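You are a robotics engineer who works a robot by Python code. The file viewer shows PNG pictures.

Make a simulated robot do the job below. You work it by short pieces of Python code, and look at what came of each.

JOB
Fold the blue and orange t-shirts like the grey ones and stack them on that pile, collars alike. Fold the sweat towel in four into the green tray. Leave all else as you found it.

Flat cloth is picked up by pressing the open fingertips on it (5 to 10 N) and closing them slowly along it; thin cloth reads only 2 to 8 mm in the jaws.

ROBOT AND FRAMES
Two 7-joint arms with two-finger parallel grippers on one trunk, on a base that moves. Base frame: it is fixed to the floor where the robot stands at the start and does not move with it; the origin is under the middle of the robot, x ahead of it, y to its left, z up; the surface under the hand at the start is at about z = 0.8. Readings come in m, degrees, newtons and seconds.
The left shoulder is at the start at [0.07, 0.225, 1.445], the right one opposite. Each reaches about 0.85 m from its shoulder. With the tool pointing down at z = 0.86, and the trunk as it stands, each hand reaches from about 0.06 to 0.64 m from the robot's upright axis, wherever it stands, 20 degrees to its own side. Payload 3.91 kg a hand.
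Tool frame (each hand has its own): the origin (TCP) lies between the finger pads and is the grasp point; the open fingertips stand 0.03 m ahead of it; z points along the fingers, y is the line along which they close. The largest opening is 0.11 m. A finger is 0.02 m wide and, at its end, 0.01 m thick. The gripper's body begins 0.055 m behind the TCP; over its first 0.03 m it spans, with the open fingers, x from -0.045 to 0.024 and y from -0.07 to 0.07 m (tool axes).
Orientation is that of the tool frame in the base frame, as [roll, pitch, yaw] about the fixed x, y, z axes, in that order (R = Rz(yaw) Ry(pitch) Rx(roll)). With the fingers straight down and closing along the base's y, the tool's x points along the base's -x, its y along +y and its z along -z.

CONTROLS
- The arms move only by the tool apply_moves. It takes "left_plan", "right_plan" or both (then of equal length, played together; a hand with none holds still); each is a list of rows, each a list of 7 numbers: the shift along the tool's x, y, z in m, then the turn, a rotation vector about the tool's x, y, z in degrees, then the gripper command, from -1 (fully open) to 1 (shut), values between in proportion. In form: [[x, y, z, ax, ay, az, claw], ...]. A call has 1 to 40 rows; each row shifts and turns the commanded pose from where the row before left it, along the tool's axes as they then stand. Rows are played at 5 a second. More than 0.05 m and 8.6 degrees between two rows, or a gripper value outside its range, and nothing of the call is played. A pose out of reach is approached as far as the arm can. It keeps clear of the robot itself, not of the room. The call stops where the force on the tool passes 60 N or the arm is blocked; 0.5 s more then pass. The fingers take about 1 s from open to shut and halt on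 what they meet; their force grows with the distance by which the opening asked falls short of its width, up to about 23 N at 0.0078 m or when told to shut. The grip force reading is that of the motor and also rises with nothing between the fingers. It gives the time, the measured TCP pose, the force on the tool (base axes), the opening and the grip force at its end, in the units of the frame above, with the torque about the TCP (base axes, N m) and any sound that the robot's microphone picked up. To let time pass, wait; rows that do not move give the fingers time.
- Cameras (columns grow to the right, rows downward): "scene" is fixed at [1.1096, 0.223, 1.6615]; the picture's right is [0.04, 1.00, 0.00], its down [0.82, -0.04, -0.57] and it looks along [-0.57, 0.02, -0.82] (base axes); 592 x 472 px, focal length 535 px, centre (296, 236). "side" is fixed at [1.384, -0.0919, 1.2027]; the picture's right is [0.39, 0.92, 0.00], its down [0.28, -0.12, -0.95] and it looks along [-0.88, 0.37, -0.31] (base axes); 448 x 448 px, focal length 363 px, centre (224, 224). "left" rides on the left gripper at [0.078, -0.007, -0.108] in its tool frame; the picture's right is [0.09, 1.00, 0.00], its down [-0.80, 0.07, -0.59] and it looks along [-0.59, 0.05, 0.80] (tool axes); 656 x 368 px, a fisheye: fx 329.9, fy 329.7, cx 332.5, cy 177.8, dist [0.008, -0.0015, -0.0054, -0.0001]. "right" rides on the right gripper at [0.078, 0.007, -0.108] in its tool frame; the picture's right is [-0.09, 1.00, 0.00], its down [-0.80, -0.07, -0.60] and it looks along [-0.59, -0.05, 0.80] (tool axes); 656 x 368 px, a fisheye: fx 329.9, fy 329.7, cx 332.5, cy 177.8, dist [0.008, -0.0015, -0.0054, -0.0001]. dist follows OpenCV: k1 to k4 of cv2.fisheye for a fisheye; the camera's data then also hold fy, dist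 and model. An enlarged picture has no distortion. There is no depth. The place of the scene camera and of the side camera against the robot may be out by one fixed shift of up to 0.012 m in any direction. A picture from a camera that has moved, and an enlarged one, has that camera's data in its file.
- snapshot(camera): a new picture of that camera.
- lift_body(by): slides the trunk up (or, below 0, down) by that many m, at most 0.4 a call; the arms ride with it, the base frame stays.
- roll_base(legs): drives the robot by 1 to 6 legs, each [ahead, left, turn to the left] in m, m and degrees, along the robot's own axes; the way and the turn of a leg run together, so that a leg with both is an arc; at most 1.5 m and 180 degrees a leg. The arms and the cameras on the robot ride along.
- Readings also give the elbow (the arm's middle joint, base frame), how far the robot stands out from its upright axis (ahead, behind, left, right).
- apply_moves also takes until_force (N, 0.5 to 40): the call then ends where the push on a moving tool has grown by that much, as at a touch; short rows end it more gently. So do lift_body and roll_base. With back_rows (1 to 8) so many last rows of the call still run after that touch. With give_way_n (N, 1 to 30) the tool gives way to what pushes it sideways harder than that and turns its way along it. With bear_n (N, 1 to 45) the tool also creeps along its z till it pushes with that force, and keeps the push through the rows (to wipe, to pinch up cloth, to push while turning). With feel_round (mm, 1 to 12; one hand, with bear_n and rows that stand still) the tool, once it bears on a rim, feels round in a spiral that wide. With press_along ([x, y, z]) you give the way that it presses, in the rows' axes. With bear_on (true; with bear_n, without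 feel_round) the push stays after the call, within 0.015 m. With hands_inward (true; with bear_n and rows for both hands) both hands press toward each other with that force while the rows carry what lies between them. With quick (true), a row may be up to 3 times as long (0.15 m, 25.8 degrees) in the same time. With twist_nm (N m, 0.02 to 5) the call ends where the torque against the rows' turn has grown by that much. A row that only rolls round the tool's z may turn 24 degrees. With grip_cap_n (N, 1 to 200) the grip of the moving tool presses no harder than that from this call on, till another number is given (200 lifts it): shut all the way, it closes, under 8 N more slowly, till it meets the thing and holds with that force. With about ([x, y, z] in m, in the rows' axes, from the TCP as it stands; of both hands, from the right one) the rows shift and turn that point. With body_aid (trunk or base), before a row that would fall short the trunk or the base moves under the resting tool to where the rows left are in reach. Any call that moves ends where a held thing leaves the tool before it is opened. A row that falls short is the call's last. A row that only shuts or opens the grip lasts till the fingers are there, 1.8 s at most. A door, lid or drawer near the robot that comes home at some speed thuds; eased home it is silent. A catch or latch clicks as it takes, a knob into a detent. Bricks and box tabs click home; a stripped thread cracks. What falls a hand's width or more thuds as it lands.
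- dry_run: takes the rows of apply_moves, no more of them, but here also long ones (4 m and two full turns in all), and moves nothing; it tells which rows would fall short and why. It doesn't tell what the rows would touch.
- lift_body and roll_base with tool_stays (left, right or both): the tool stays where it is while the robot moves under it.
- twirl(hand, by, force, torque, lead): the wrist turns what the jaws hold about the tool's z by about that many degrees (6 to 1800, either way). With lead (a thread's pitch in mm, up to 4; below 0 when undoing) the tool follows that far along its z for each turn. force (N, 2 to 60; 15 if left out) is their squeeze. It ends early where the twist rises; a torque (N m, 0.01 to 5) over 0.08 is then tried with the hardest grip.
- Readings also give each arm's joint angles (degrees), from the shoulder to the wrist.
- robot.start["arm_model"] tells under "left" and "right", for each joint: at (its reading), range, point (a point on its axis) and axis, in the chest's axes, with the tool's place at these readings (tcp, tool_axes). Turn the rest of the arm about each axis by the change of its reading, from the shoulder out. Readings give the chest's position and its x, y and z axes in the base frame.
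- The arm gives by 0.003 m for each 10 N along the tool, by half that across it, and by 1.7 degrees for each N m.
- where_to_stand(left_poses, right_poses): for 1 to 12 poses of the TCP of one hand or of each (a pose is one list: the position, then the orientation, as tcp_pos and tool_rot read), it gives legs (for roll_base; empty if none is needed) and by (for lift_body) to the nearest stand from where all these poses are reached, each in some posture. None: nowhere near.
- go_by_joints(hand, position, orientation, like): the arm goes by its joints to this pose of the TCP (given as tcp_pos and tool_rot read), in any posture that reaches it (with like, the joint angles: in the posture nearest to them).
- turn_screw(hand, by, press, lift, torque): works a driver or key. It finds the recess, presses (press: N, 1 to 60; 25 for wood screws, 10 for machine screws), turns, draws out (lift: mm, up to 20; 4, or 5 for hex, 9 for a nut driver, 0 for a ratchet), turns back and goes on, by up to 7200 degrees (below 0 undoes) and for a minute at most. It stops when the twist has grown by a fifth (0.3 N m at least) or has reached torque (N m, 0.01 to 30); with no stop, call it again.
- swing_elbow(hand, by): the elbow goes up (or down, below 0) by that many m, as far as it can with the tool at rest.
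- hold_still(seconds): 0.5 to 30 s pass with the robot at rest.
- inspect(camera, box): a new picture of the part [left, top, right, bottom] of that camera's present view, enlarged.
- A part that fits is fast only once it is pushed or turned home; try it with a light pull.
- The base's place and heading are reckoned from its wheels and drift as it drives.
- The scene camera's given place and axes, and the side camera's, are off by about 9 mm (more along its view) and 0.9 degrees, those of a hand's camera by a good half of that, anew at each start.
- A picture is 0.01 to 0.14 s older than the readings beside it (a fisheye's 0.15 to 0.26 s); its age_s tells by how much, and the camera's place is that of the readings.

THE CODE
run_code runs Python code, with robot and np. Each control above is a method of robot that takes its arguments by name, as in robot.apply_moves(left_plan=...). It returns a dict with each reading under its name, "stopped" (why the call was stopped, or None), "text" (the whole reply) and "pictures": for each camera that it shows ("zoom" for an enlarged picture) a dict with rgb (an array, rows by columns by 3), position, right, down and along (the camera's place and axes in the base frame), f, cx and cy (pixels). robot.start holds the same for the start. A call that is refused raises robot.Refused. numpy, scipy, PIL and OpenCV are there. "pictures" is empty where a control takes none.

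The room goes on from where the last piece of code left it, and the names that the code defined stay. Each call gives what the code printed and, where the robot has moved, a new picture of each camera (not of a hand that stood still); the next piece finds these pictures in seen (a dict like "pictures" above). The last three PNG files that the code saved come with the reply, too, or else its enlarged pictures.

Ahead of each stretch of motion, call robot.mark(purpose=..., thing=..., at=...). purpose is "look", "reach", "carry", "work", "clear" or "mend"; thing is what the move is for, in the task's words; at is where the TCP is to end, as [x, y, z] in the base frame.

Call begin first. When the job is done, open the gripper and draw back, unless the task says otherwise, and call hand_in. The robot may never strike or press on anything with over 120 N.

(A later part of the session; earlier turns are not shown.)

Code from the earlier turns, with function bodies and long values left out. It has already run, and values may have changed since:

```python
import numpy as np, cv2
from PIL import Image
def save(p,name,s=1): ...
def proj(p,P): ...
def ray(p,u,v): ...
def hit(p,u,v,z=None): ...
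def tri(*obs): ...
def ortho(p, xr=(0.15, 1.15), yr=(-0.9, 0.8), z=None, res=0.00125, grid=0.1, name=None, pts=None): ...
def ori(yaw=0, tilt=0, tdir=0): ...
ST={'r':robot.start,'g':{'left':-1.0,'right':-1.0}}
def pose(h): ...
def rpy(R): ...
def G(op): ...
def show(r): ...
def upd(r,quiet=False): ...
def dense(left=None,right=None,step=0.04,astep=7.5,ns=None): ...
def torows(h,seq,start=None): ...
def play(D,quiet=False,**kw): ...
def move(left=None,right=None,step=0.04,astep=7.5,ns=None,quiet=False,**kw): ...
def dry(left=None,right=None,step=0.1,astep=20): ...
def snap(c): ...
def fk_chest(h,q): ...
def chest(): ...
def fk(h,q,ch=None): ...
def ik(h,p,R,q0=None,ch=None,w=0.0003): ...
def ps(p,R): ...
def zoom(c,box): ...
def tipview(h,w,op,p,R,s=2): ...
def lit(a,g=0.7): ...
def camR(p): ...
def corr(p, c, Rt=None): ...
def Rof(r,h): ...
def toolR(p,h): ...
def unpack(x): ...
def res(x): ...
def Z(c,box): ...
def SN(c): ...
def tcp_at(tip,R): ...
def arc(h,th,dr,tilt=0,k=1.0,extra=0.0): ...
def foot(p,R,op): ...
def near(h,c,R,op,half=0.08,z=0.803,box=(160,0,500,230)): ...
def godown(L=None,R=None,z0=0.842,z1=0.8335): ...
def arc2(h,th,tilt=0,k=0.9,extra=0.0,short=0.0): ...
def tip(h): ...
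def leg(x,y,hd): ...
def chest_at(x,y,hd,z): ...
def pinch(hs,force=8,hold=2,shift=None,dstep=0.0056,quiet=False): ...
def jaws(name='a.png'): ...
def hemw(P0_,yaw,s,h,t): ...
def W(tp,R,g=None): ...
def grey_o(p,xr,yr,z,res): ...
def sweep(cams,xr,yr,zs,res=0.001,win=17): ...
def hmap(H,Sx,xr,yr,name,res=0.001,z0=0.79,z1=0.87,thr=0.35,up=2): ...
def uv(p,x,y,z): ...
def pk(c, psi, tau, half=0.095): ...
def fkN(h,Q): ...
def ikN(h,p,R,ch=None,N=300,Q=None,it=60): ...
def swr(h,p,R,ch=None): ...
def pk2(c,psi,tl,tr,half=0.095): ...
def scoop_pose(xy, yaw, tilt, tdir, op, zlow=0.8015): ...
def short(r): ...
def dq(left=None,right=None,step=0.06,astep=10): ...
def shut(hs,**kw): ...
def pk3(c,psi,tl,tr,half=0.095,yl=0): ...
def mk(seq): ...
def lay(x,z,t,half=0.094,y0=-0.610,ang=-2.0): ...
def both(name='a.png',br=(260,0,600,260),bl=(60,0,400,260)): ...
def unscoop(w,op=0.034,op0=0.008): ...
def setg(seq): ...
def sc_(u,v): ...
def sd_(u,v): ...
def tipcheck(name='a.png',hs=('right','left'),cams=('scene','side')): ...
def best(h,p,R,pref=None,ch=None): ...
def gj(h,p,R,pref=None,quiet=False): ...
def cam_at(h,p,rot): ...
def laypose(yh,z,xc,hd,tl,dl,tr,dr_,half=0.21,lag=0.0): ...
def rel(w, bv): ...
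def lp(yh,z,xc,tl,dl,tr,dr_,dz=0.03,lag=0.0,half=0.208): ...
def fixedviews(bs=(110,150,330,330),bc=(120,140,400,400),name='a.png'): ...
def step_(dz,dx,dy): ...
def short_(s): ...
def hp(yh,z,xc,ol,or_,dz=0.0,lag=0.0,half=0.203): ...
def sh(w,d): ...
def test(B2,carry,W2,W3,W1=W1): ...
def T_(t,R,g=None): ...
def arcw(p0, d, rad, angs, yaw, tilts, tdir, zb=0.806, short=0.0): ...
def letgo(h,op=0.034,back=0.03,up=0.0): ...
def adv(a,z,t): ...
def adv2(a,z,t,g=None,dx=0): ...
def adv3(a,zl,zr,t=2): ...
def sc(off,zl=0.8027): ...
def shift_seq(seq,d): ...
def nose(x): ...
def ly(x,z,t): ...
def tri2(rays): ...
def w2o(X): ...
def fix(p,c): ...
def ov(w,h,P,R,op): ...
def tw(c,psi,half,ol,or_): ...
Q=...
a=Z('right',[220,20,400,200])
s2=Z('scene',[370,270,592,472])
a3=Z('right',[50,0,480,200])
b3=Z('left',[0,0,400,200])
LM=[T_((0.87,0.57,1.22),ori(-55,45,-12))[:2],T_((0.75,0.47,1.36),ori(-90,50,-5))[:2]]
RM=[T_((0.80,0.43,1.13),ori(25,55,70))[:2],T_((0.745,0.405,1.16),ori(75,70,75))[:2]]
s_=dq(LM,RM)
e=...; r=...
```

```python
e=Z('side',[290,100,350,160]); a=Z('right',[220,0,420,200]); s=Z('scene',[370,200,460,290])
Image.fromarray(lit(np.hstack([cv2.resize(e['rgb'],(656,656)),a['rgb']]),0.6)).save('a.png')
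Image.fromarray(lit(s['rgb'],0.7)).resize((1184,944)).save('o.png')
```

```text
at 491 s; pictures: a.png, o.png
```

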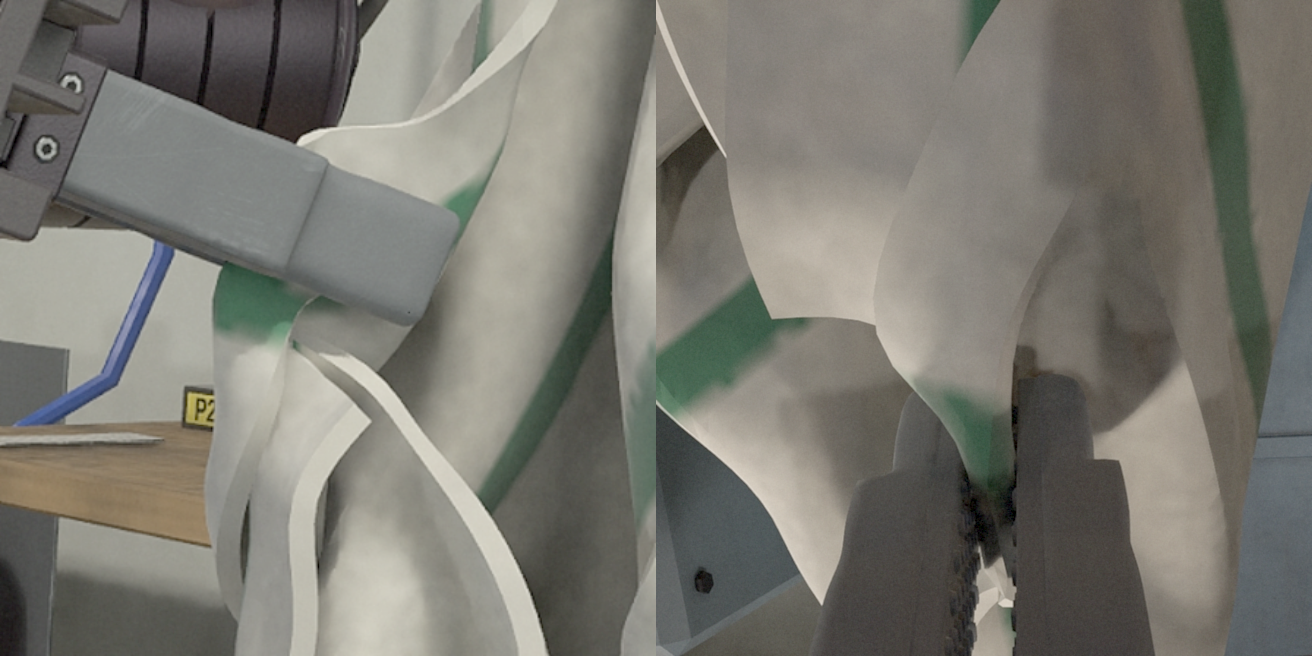

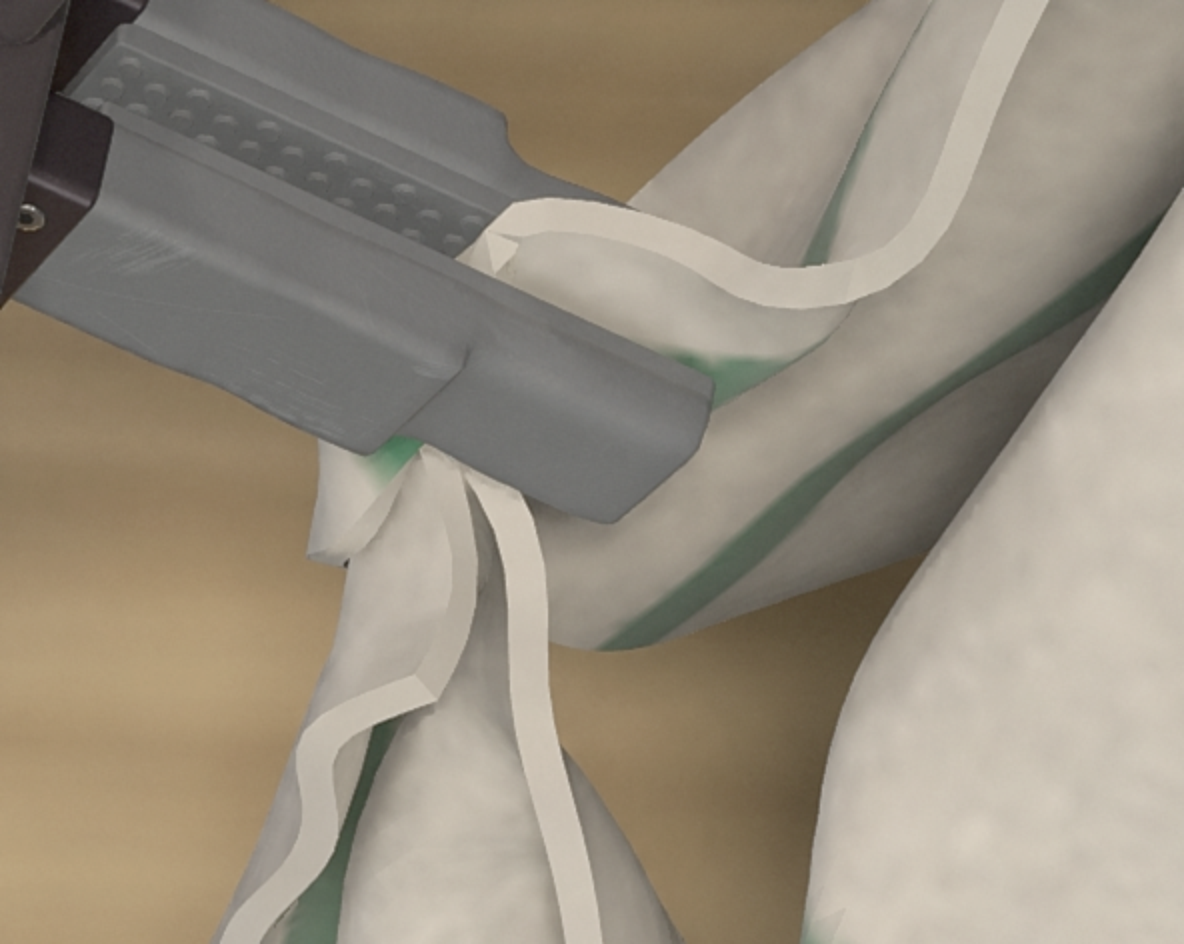

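```python
r=move(None,[(None,None,G(0.05)),(None,)],ns=[3,3])
e=Z('side',[250,40,400,300]); Image.fromarray(lit(e['rgb'],0.75)).resize((896,896)).save('e.png')
a=Z('right',[160,0,480,230]); Image.fromarray(lit(a['rgb'],0.6)).save('a.png')
```

```text
t 494.0 stopped: None
  left [0.7264, 0.4707, 1.3811] [130.0, 3.9, 88.5] F [1.0, 1.0, 1.6] op 0.0027 gf 23.1 q [32.0, -11.9, -14.1, 119.4, -33.0, -105.4, -48.9] el [0.412, 0.553, 1.202]
  right [0.7371, 0.3779, 1.1715] [179.9, 69.8, -104.9] F [1.0, 1.0, 0.7] op 0.0504 gf 0.1 q [51.0, 50.7, -68.6, 97.6, -24.7, 16.3, 55.0] el [0.452, -0.049, 1.317]
  base [0.1839, 0.3772, 4.4] chest [0.1899, 0.3753, 1.4395]
   right joints allow a turn about the tool's z of: [150.0, -260.0]
at 495 s; pictures: scene, right, side, e.png, a.png
```

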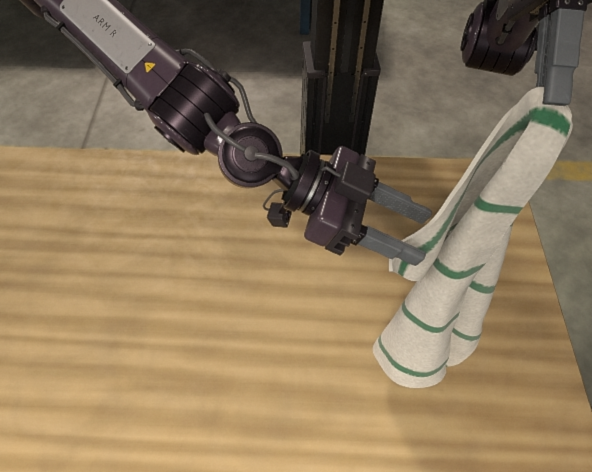

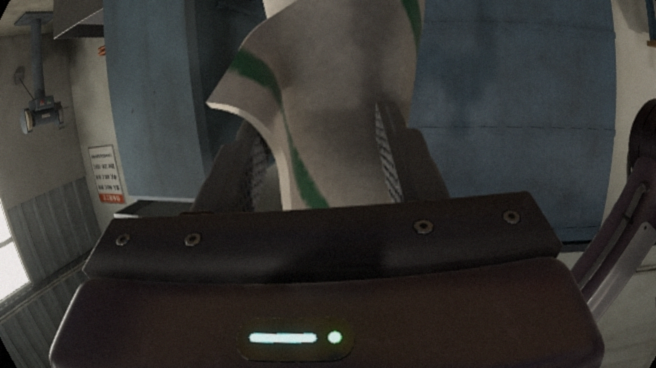

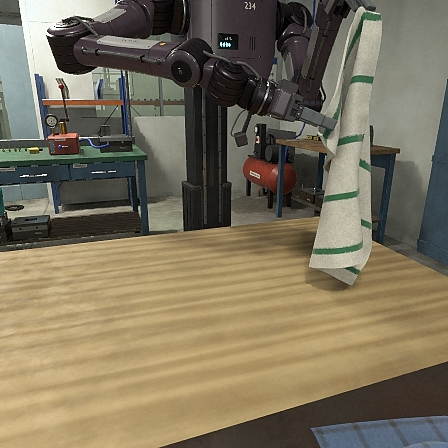

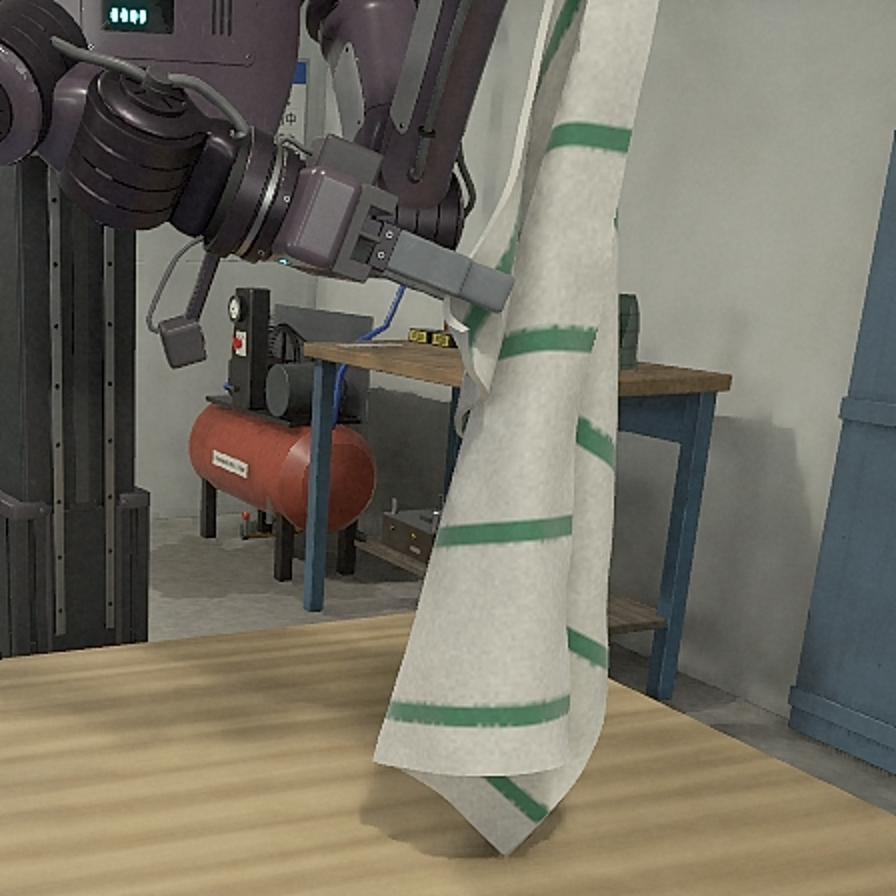

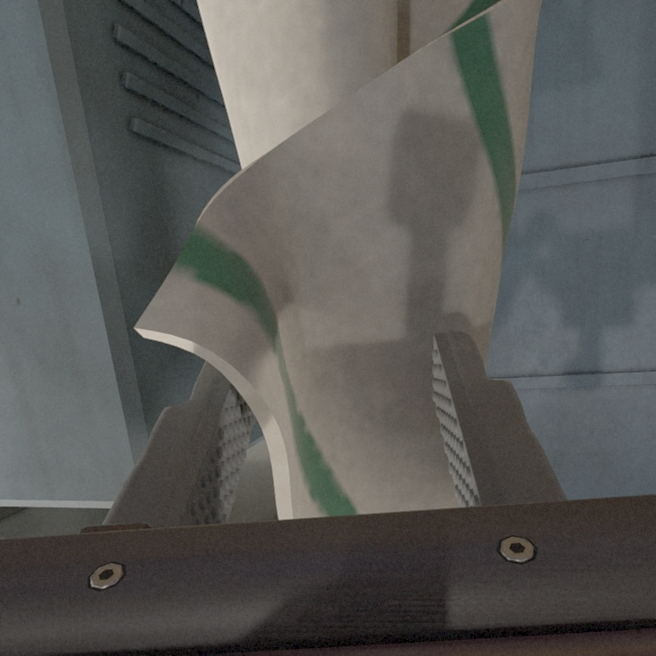

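```python
e=Z('side',[295,100,355,160]); s=Z('scene',[370,200,460,290]); a=Z('right',[180,20,420,220])
Image.fromarray(lit(np.hstack([cv2.resize(e['rgb'],(656,656)),a['rgb']]),0.6)).save('a.png')
Image.fromarray(lit(s['rgb'],0.7)).resize((1184,944)).save('o.png')
```

```text
at 498 s; pictures: a.png, o.png
```

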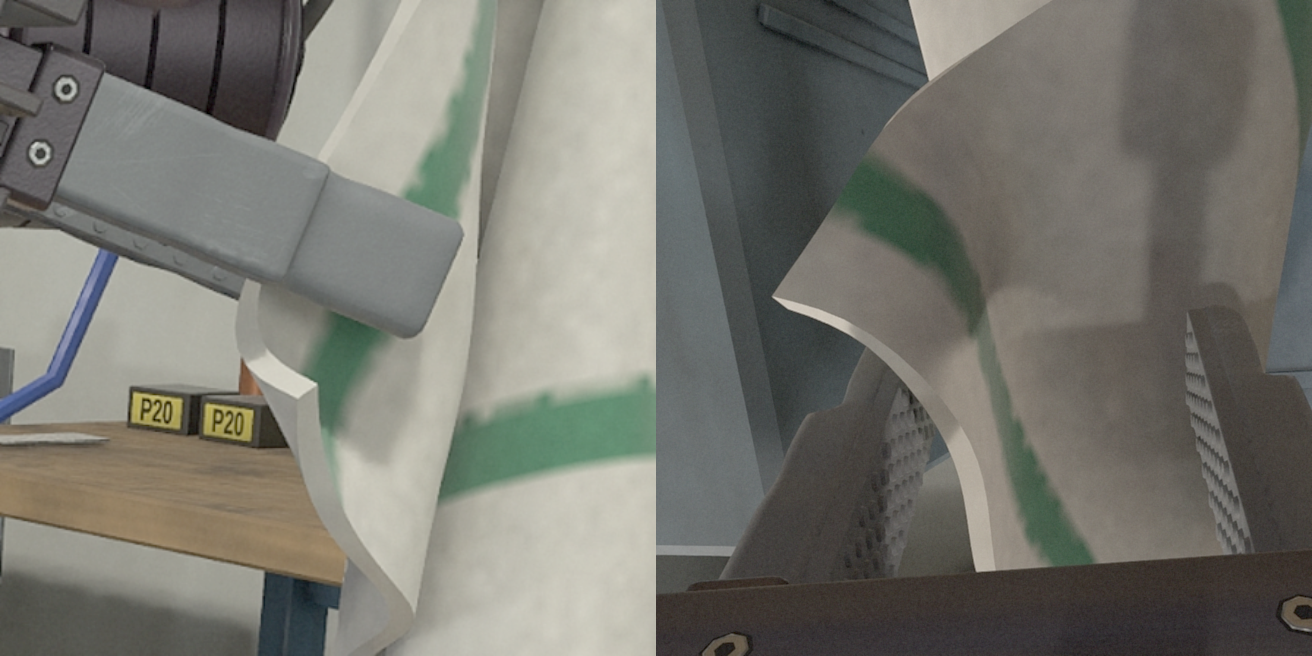

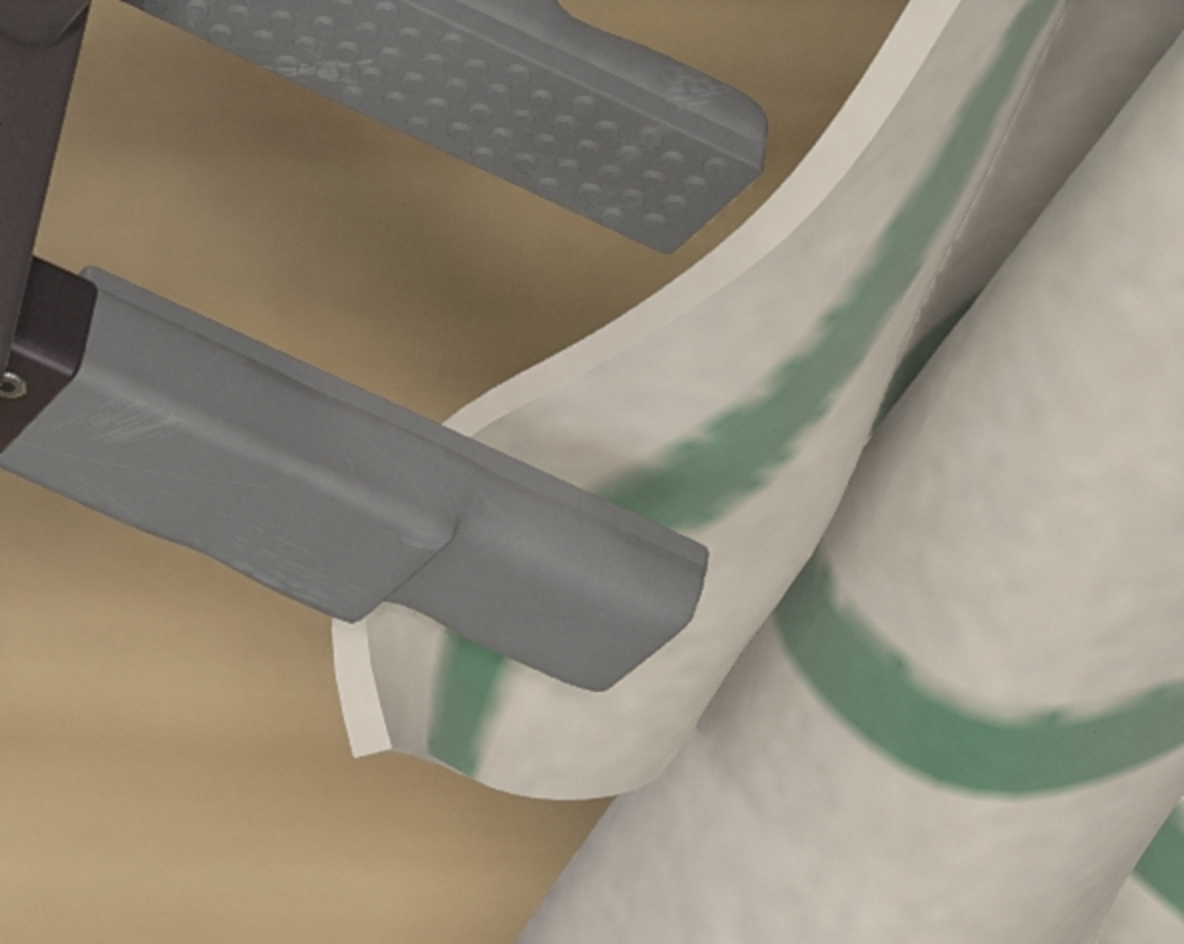

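```python
p_,R_r=pose('right'); sgn=1 if R_r[0,1]>0 else -1
print('C1 in tool',R_r.T@(tri((a,118,297),(e,300,400),(s,355*s['rgb'].shape[1]/1184,757*s['rgb'].shape[1]/1184))[0]-p_))
r=move(None,[(p_+R_r@np.array([0.004,sgn*0.006,-0.009]),R_r),(p_+R_r@np.array([0.015,sgn*0.006,-0.011]),R_r)],step=0.006,quiet=True)
r=shut(['right'])
e=Z('side',[295,100,355,160]); a=Z('right',[180,20,420,220])
Image.fromarray(lit(np.hstack([cv2.resize(e['rgb'],(656,656)),a['rgb']]),0.6)).save('a.png')
```

```text
C1 in tool [ 0.0341 -0.046   0.0266]
t 503.1 stopped: None
  left [0.7263, 0.4707, 1.3811] [130.0, 3.9, 88.5] F [1.0, 1.0, 1.6] op 0.0027 gf 23.4 q [32.0, -11.9, -14.1, 119.4, -33.0, -105.3, -48.9] el [0.412, 0.553, 1.202]
  right [0.739, 0.3611, 1.1606] [-179.5, 70.0, -104.4] F [0.6, 1.5, 0.8] op 0.0036 gf 23.5 q [49.8, 52.1, -68.5, 96.3, -24.1, 18.9, 53.3] el [0.445, -0.054, 1.317]
  base [0.1839, 0.3772, 4.4] chest [0.1898, 0.3752, 1.4395]
   right joints allow a turn about the tool's z of: [150.0, -260.0]
at 504 s; pictures: scene, right, side, a.png
```

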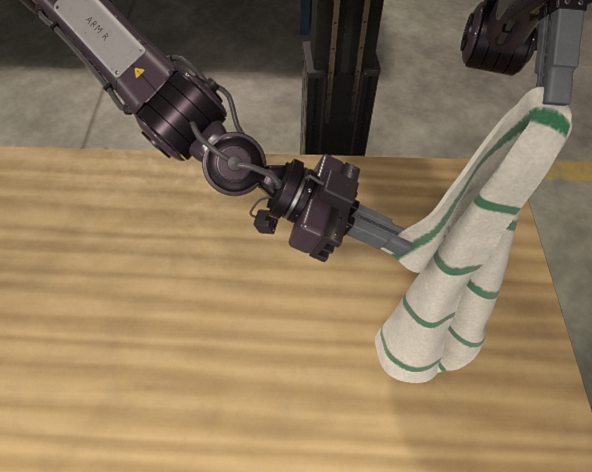

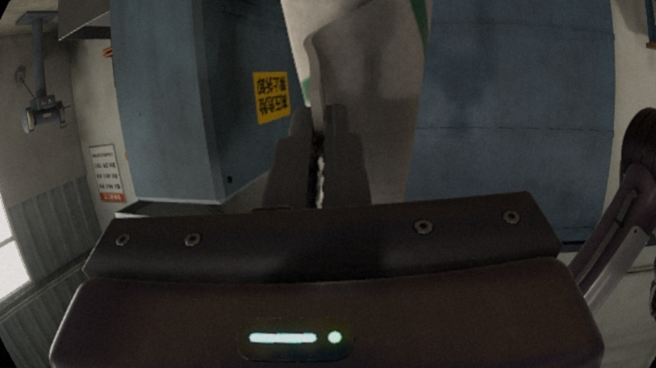

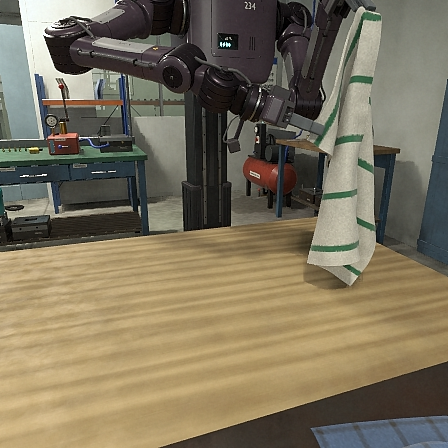

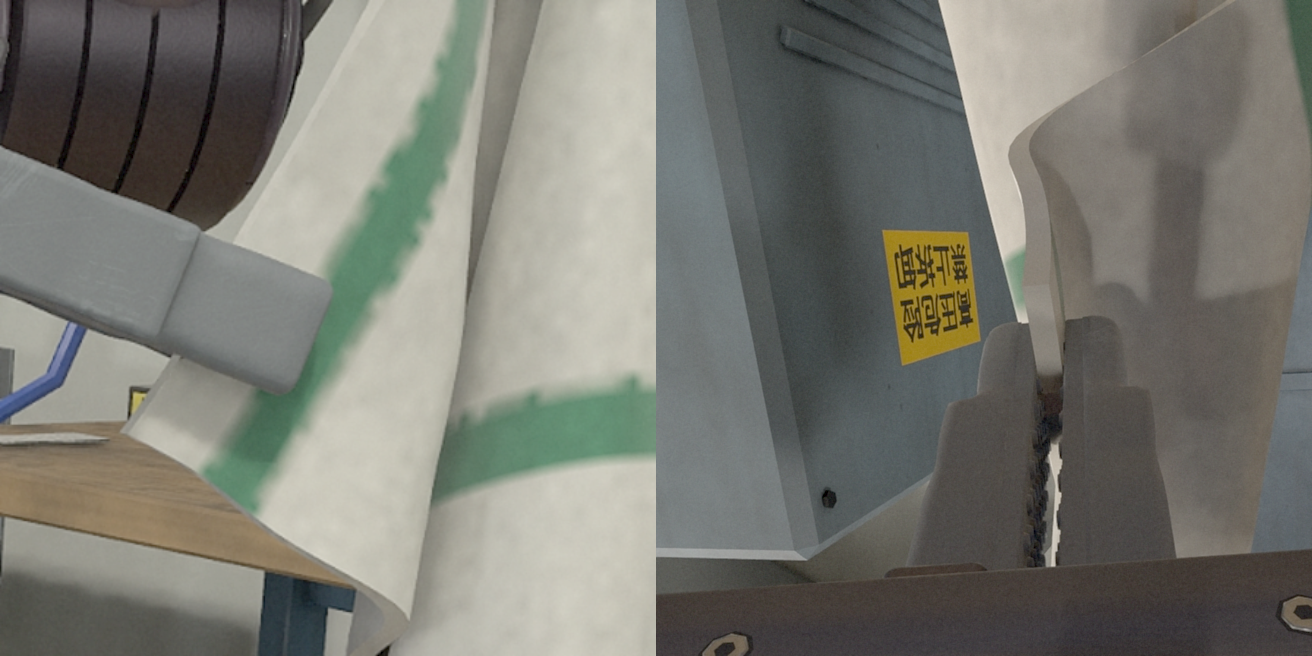

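```python
robot.mark(purpose='work',thing='sweat towel, spread',at=[0.73,0.24,1.38])
LM=[T_((0.75,0.475,1.36),ori(-90,52,-5))[:2],T_((0.75,0.475,1.36),ori(-90,55,-3))[:2],T_((0.75,0.475,1.36),ori(-90,58,0))[:2]]
RM=[T_((0.75,0.33,1.20),ori(82,62,50))[:2],T_((0.75,0.27,1.275),ori(88,58,22))[:2],T_((0.75,0.245,1.36),ori(90,58,0))[:2]]
s_=dq(LM,RM); print(s_)
if 'every row' in s_:
    r=move(LM,RM,step=0.025,astep=7); print(tip('left'),tip('right'))
    e=Z('side',[190,0,448,300]); Image.fromarray(lit(e['rgb'],0.75)).resize((896,896)).save('e.png')
```

```text
(11 rows) every row is in reach
t 507.2 stopped: None
  left [0.725, 0.4769, 1.3765] [122.2, 0.0, 89.7] F [-0.1, 0.1, 2.3] op 0.0027 gf 23.2 q [32.0, 1.0, -21.4, 122.8, -33.6, -98.1, -39.5] el [0.41, 0.618, 1.195]
  right [0.724, 0.2452, 1.3759] [-122.2, 0.1, -90.2] F [0.7, 2.2, 0.4] op 0.0032 gf 23.1 q [116.8, 49.3, -94.9, 128.6, -84.2, -34.3, 82.2] el [0.477, -0.041, 1.533]
  base [0.1838, 0.3772, 4.4] chest [0.1888, 0.3768, 1.439]
   left joints allow a turn about the tool's z of: [90.0, -20.0] | right joints allow a turn about the tool's z of: [90.0, -260.0]
[0.7504 0.4768 1.3605] [0.7494 0.2451 1.3599]
at 507 s; pictures: scene, right, left, side, e.png
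```

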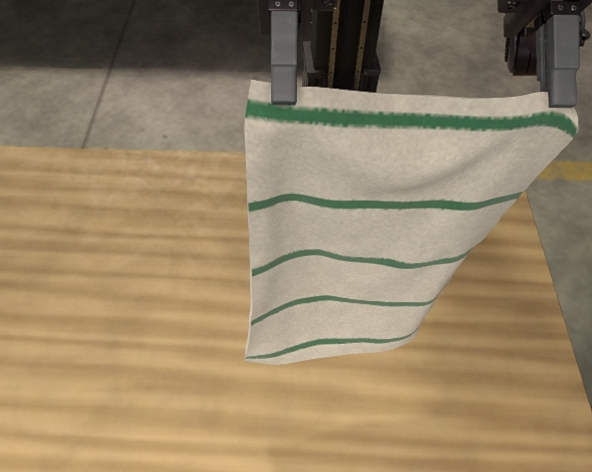

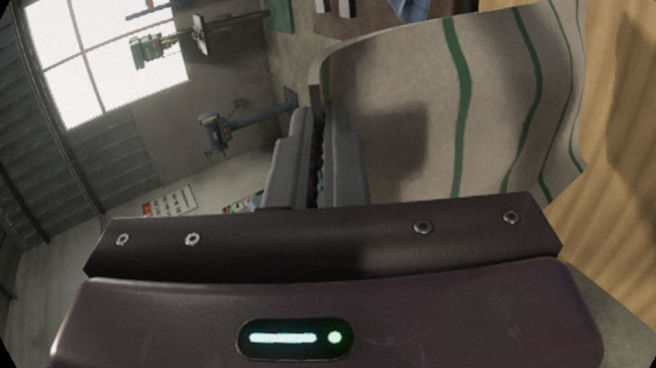

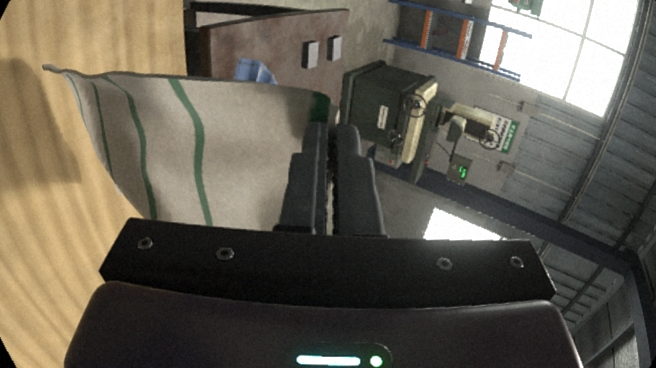

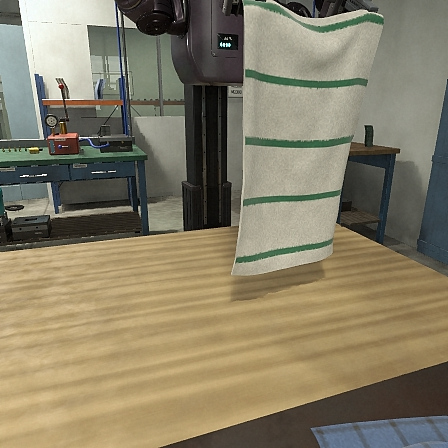

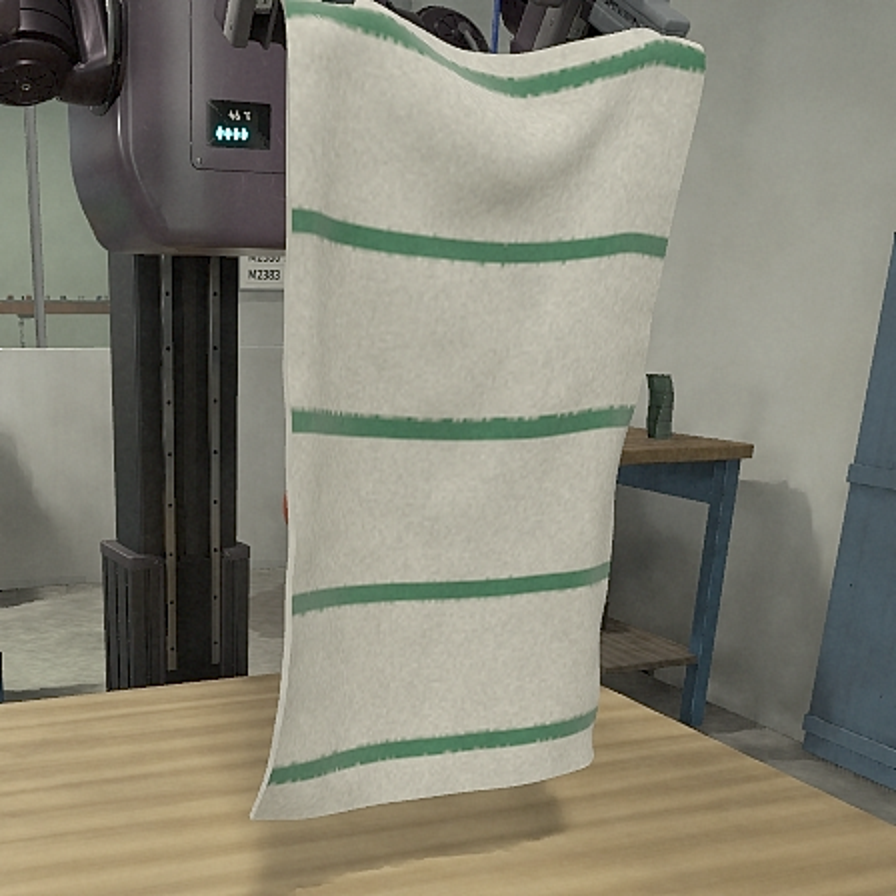

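```python
sf=SN('scene'); ke=e['rgb'].shape[1]/896
print('BL',tri((e,250*ke,820*ke),(sf,246,359))); print('BR',tri((e,594*ke,765*ke),(sf,408,343))); 
for n_,pe,ps in(('s2',(292,218),(250,208)),('s3',(292,420),(253,273)),('s4',(293,605),(252,324)),('s5',(272,778),(247,356)),('s2r',(667,248),(523,196)),('s3r',(632,413),(466,256))): print(n_,tri((e,pe[0]*ke,pe[1]*ke),(sf,*ps)))
def tl_(x,z,t,yc=0.15,half=0.12,ang=-1.5,g=None):
    L_,R_=lay(x,z,t,half=half,y0=yc,ang=ang); Rl=ori(-90+ang,t,ang); tL_=L_[0]+L_[1][:,2]*0.03
    return (tcp_at(tL_,Rl),Rl,g),(R_[0],R_[1],g)
path=[(0.42,1.33,56),(0.43,1.275,52),(0.50,1.22,48),(0.58,1.15,46),(0.68,1.05,48),(0.62,1.0,42),(0.54,0.95,42),(0.48,0.89,42),(0.44,0.825,42)]
for bx in (-0.10,-0.14):
    bv=(bx,0.15,-1.5); S=[tl_(*p_) for p_ in path]
    print(bx,dq([rel(s_[0],bv) for s_ in S],[rel(s_[1],bv) for s_ in S])[:500])
```

```text
BL (array([0.7774, 0.1847, 0.8847]), [0.0004171873159420029, 0.00041718731594214676])
BR (array([0.7627, 0.4492, 0.8826]), [0.018806259330666455, 0.018806259330666358])
s2 (array([0.7716, 0.211 , 1.2505]), [0.0004950246233078366, 0.0004950246233079494])
s3 (array([0.7792, 0.209 , 1.1404]), [0.00024369987667918842, 0.00024369987667902457])
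s4 (array([0.7916, 0.2042, 1.0323]), [0.002255168436182731, 0.002255168436182595])
s5 (array([0.789 , 0.1917, 0.9194]), [0.0035989621293547407, 0.003598962129354523])
s2r (array([0.7495, 0.4917, 1.2417]), [0.0039875122856196255, 0.003987512285619663])
s3r (array([0.7578, 0.4644, 1.1361]), [0.008939401053429172, 0.008939401053429177])
-0.1 (18 rows) every row is in reach
-0.14 (18 rows) every row is in reach
at 511 s; pictures: scene, side
```

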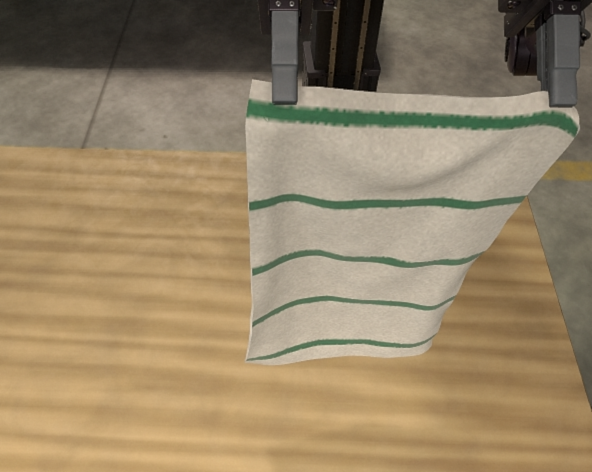

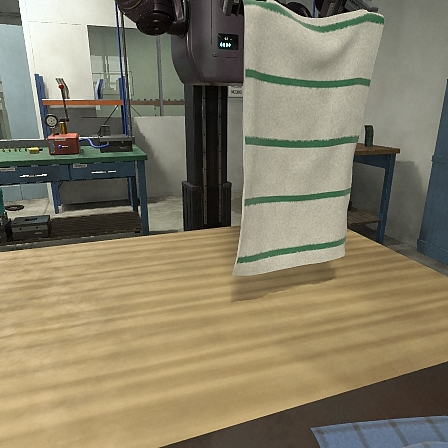

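```python
robot.mark(purpose='work',thing='sweat towel, first fold',at=[0.43,0.03,0.85])
r=upd(robot.roll_base(legs=[leg(-0.11,0.15,-1.5)]),True); print(r['stopped'],ST['r']['robot x, y, heading'],tip('left'),tip('right'))
S=[tl_(*p_,yc=0.12) for p_ in [(0.40,1.33,57),(0.385,1.30,56),(0.40,1.28,55),(0.47,1.253,52),(0.54,1.20,48),(0.61,1.135,46),(0.68,1.062,48)]]
s_=dq([x[0] for x in S],[x[1] for x in S]); print(s_)
if 'every row' in s_:
    r=move([x[0] for x in S],[x[1] for x in S],step=0.018); print(tip('left'),tip('right'))
    e=Z('side',[80,130,300,350]); Image.fromarray(lit(e['rgb'],0.85)).resize((896,896)).save('e.png')
```

```text
None [-0.1087, 0.1386, -0.7] [0.4628 0.1848 1.3605] [ 0.4407 -0.0444  1.3606]
(12 rows) every row is in reach
t 521.8 stopped: None
  left [0.6615, 0.232, 1.0816] [131.9, -0.1, 88.4] F [1.2, 0.1, 2.4] op 0.0027 gf 22.9 q [48.8, 10.6, -46.2, 53.1, -11.3, -44.7, -35.9] el [0.197, 0.402, 1.252]
  right [0.6558, -0.0096, 1.0825] [-132.1, 0.0, -91.2] F [0.1, 2.4, 2.5] op 0.0032 gf 22.8 q [85.6, 15.6, -121.3, 54.5, -25.9, -19.8, 42.8] el [0.249, -0.154, 1.405]
  base [-0.1086, 0.1386, -0.7] chest [-0.1011, 0.1399, 1.4378]
   left joints allow a turn about the tool's z of: [240.0, -120.0] | right joints allow a turn about the tool's z of: [270.0, -230.0]
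[0.6838 0.2314 1.0616] [ 0.6781 -0.0101  1.0624]
at 522 s; pictures: scene, right, left, side, e.png
```

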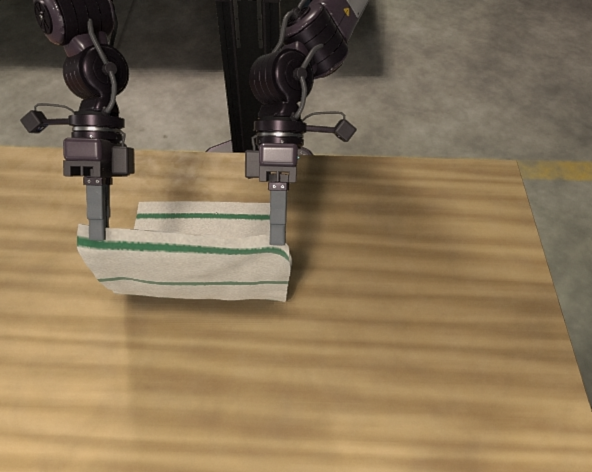

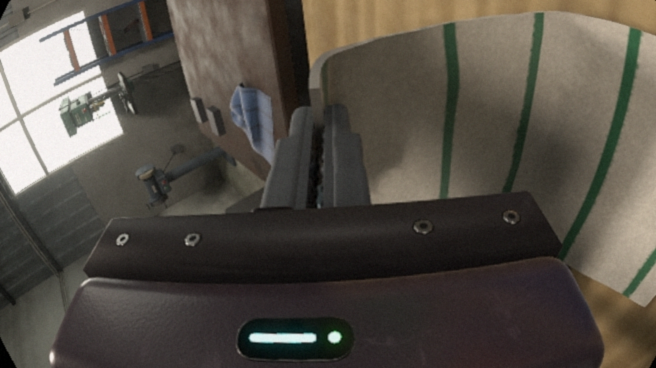

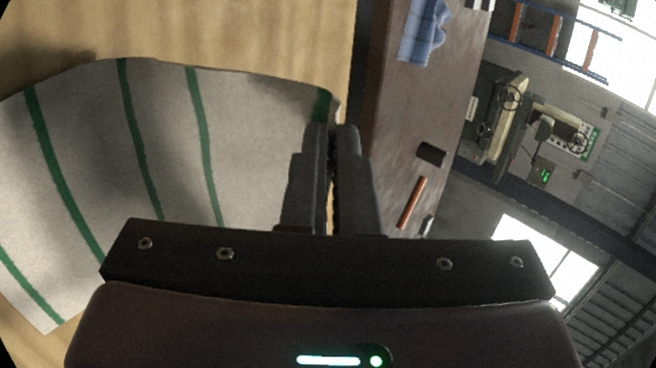

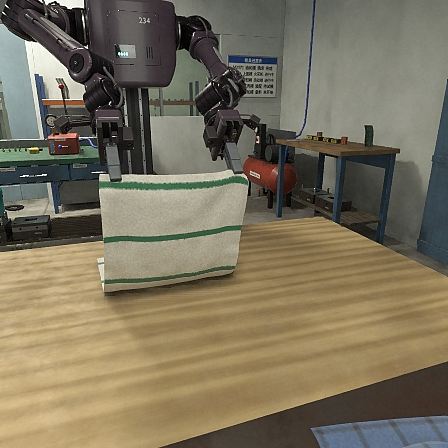

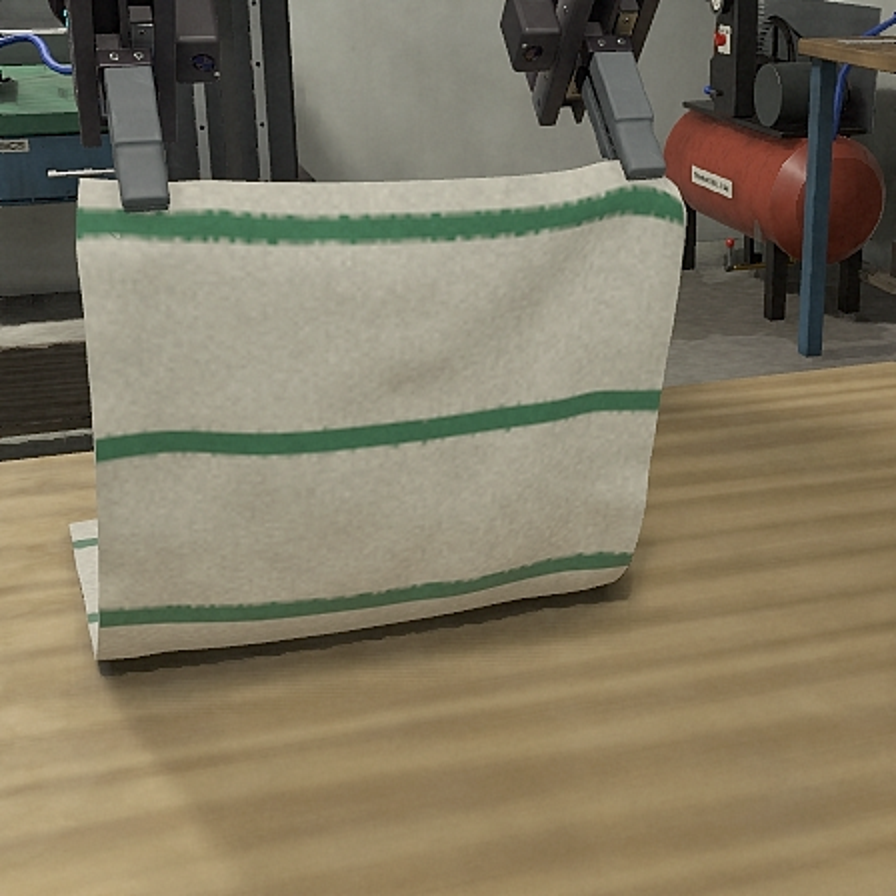

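```python
a=Z('right',[380,0,656,330]); b=Z('left',[0,30,260,360]); s=Z('scene',[60,170,320,320])
kw=dict(xr=(0.36,0.76),yr=(-0.1,0.3),res=0.0009,z=0.803,grid=0.05)
Image.fromarray(lit(np.hstack([ortho(a,**kw),ortho(b,**kw),ortho(s,**kw)]))).save('a.png')
```

```text
at 523 s; pictures: a.png
```

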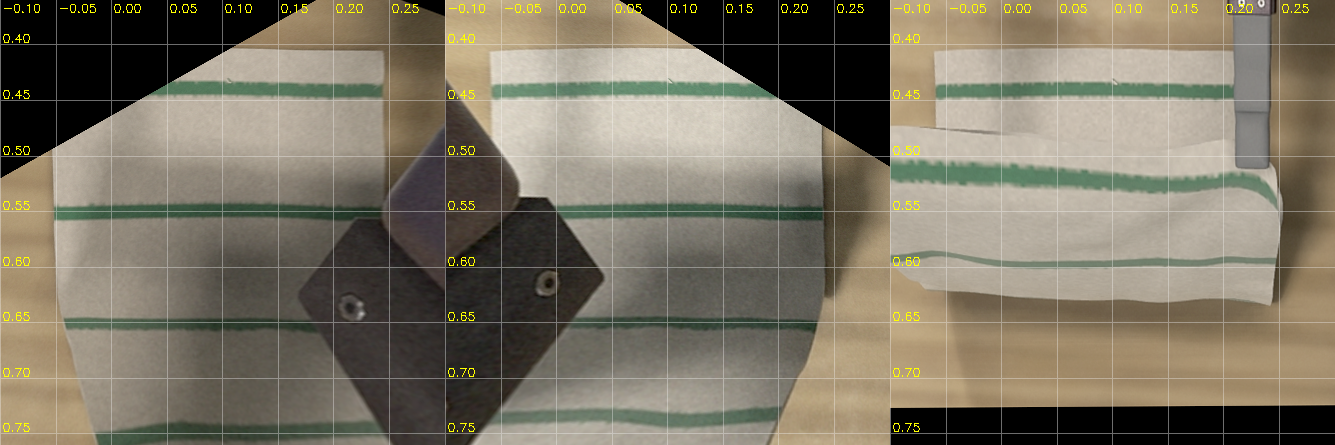

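```python
def tl2(x,z,t,yc): return tl_(x,z,t,yc=yc,ang=0.0)
S=[tl2(0.64,1.045,46,0.103),tl2(0.58,1.012,44,0.096),tl2(0.52,0.962,42,0.091),tl2(0.47,0.902,42,0.09),tl2(0.44,0.85,42,0.09),tl2(0.43,0.828,42,0.09)]
s_=dq([x[0] for x in S],[x[1] for x in S]); print(s_)
if 'every row' in s_:
    r=move([x[0] for x in S],[x[1] for x in S],step=0.018); print(tip('left'),tip('right'))
    s=Z('scene',[90,160,320,330]); ortho(s,xr=(0.33,0.72),yr=(-0.12,0.3),res=0.0005,z=0.808,grid=0.05,name='o.png')
    e=Z('side',[70,190,270,320]); Image.fromarray(lit(e['rgb'],0.85)).resize((896,896)).save('e.png')
    a,b=both('a.png',br=(200,0,480,230),bl=(190,0,470,230))
```

```text
(10 rows) every row is in reach
t 527.6 stopped: None
  left [0.4078, 0.2089, 0.8508] [138.0, 0.0, 90.2] F [1.4, -0.4, 3.0] op 0.0027 gf 23.1 q [22.3, 19.7, -73.1, 68.3, 18.9, -43.0, -28.5] el [0.08, 0.446, 1.174]
  right [0.4092, -0.0292, 0.8497] [-137.9, -0.1, -90.4] F [0.9, 0.3, 2.9] op 0.0032 gf 22.9 q [58.1, 27.7, -126.6, 73.7, 3.9, -42.0, 28.9] el [0.181, -0.214, 1.285]
  base [-0.1086, 0.1386, -0.7] chest [-0.104, 0.1398, 1.4393]
   left joints allow a turn about the tool's z of: [240.0, -130.0] | right joints allow a turn about the tool's z of: [270.0, -220.0]
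[0.4279 0.209  0.8285] [ 0.4293 -0.0294  0.8274]
at 528 s; pictures: scene, right, left, side, o.png, e.png, a.png
```

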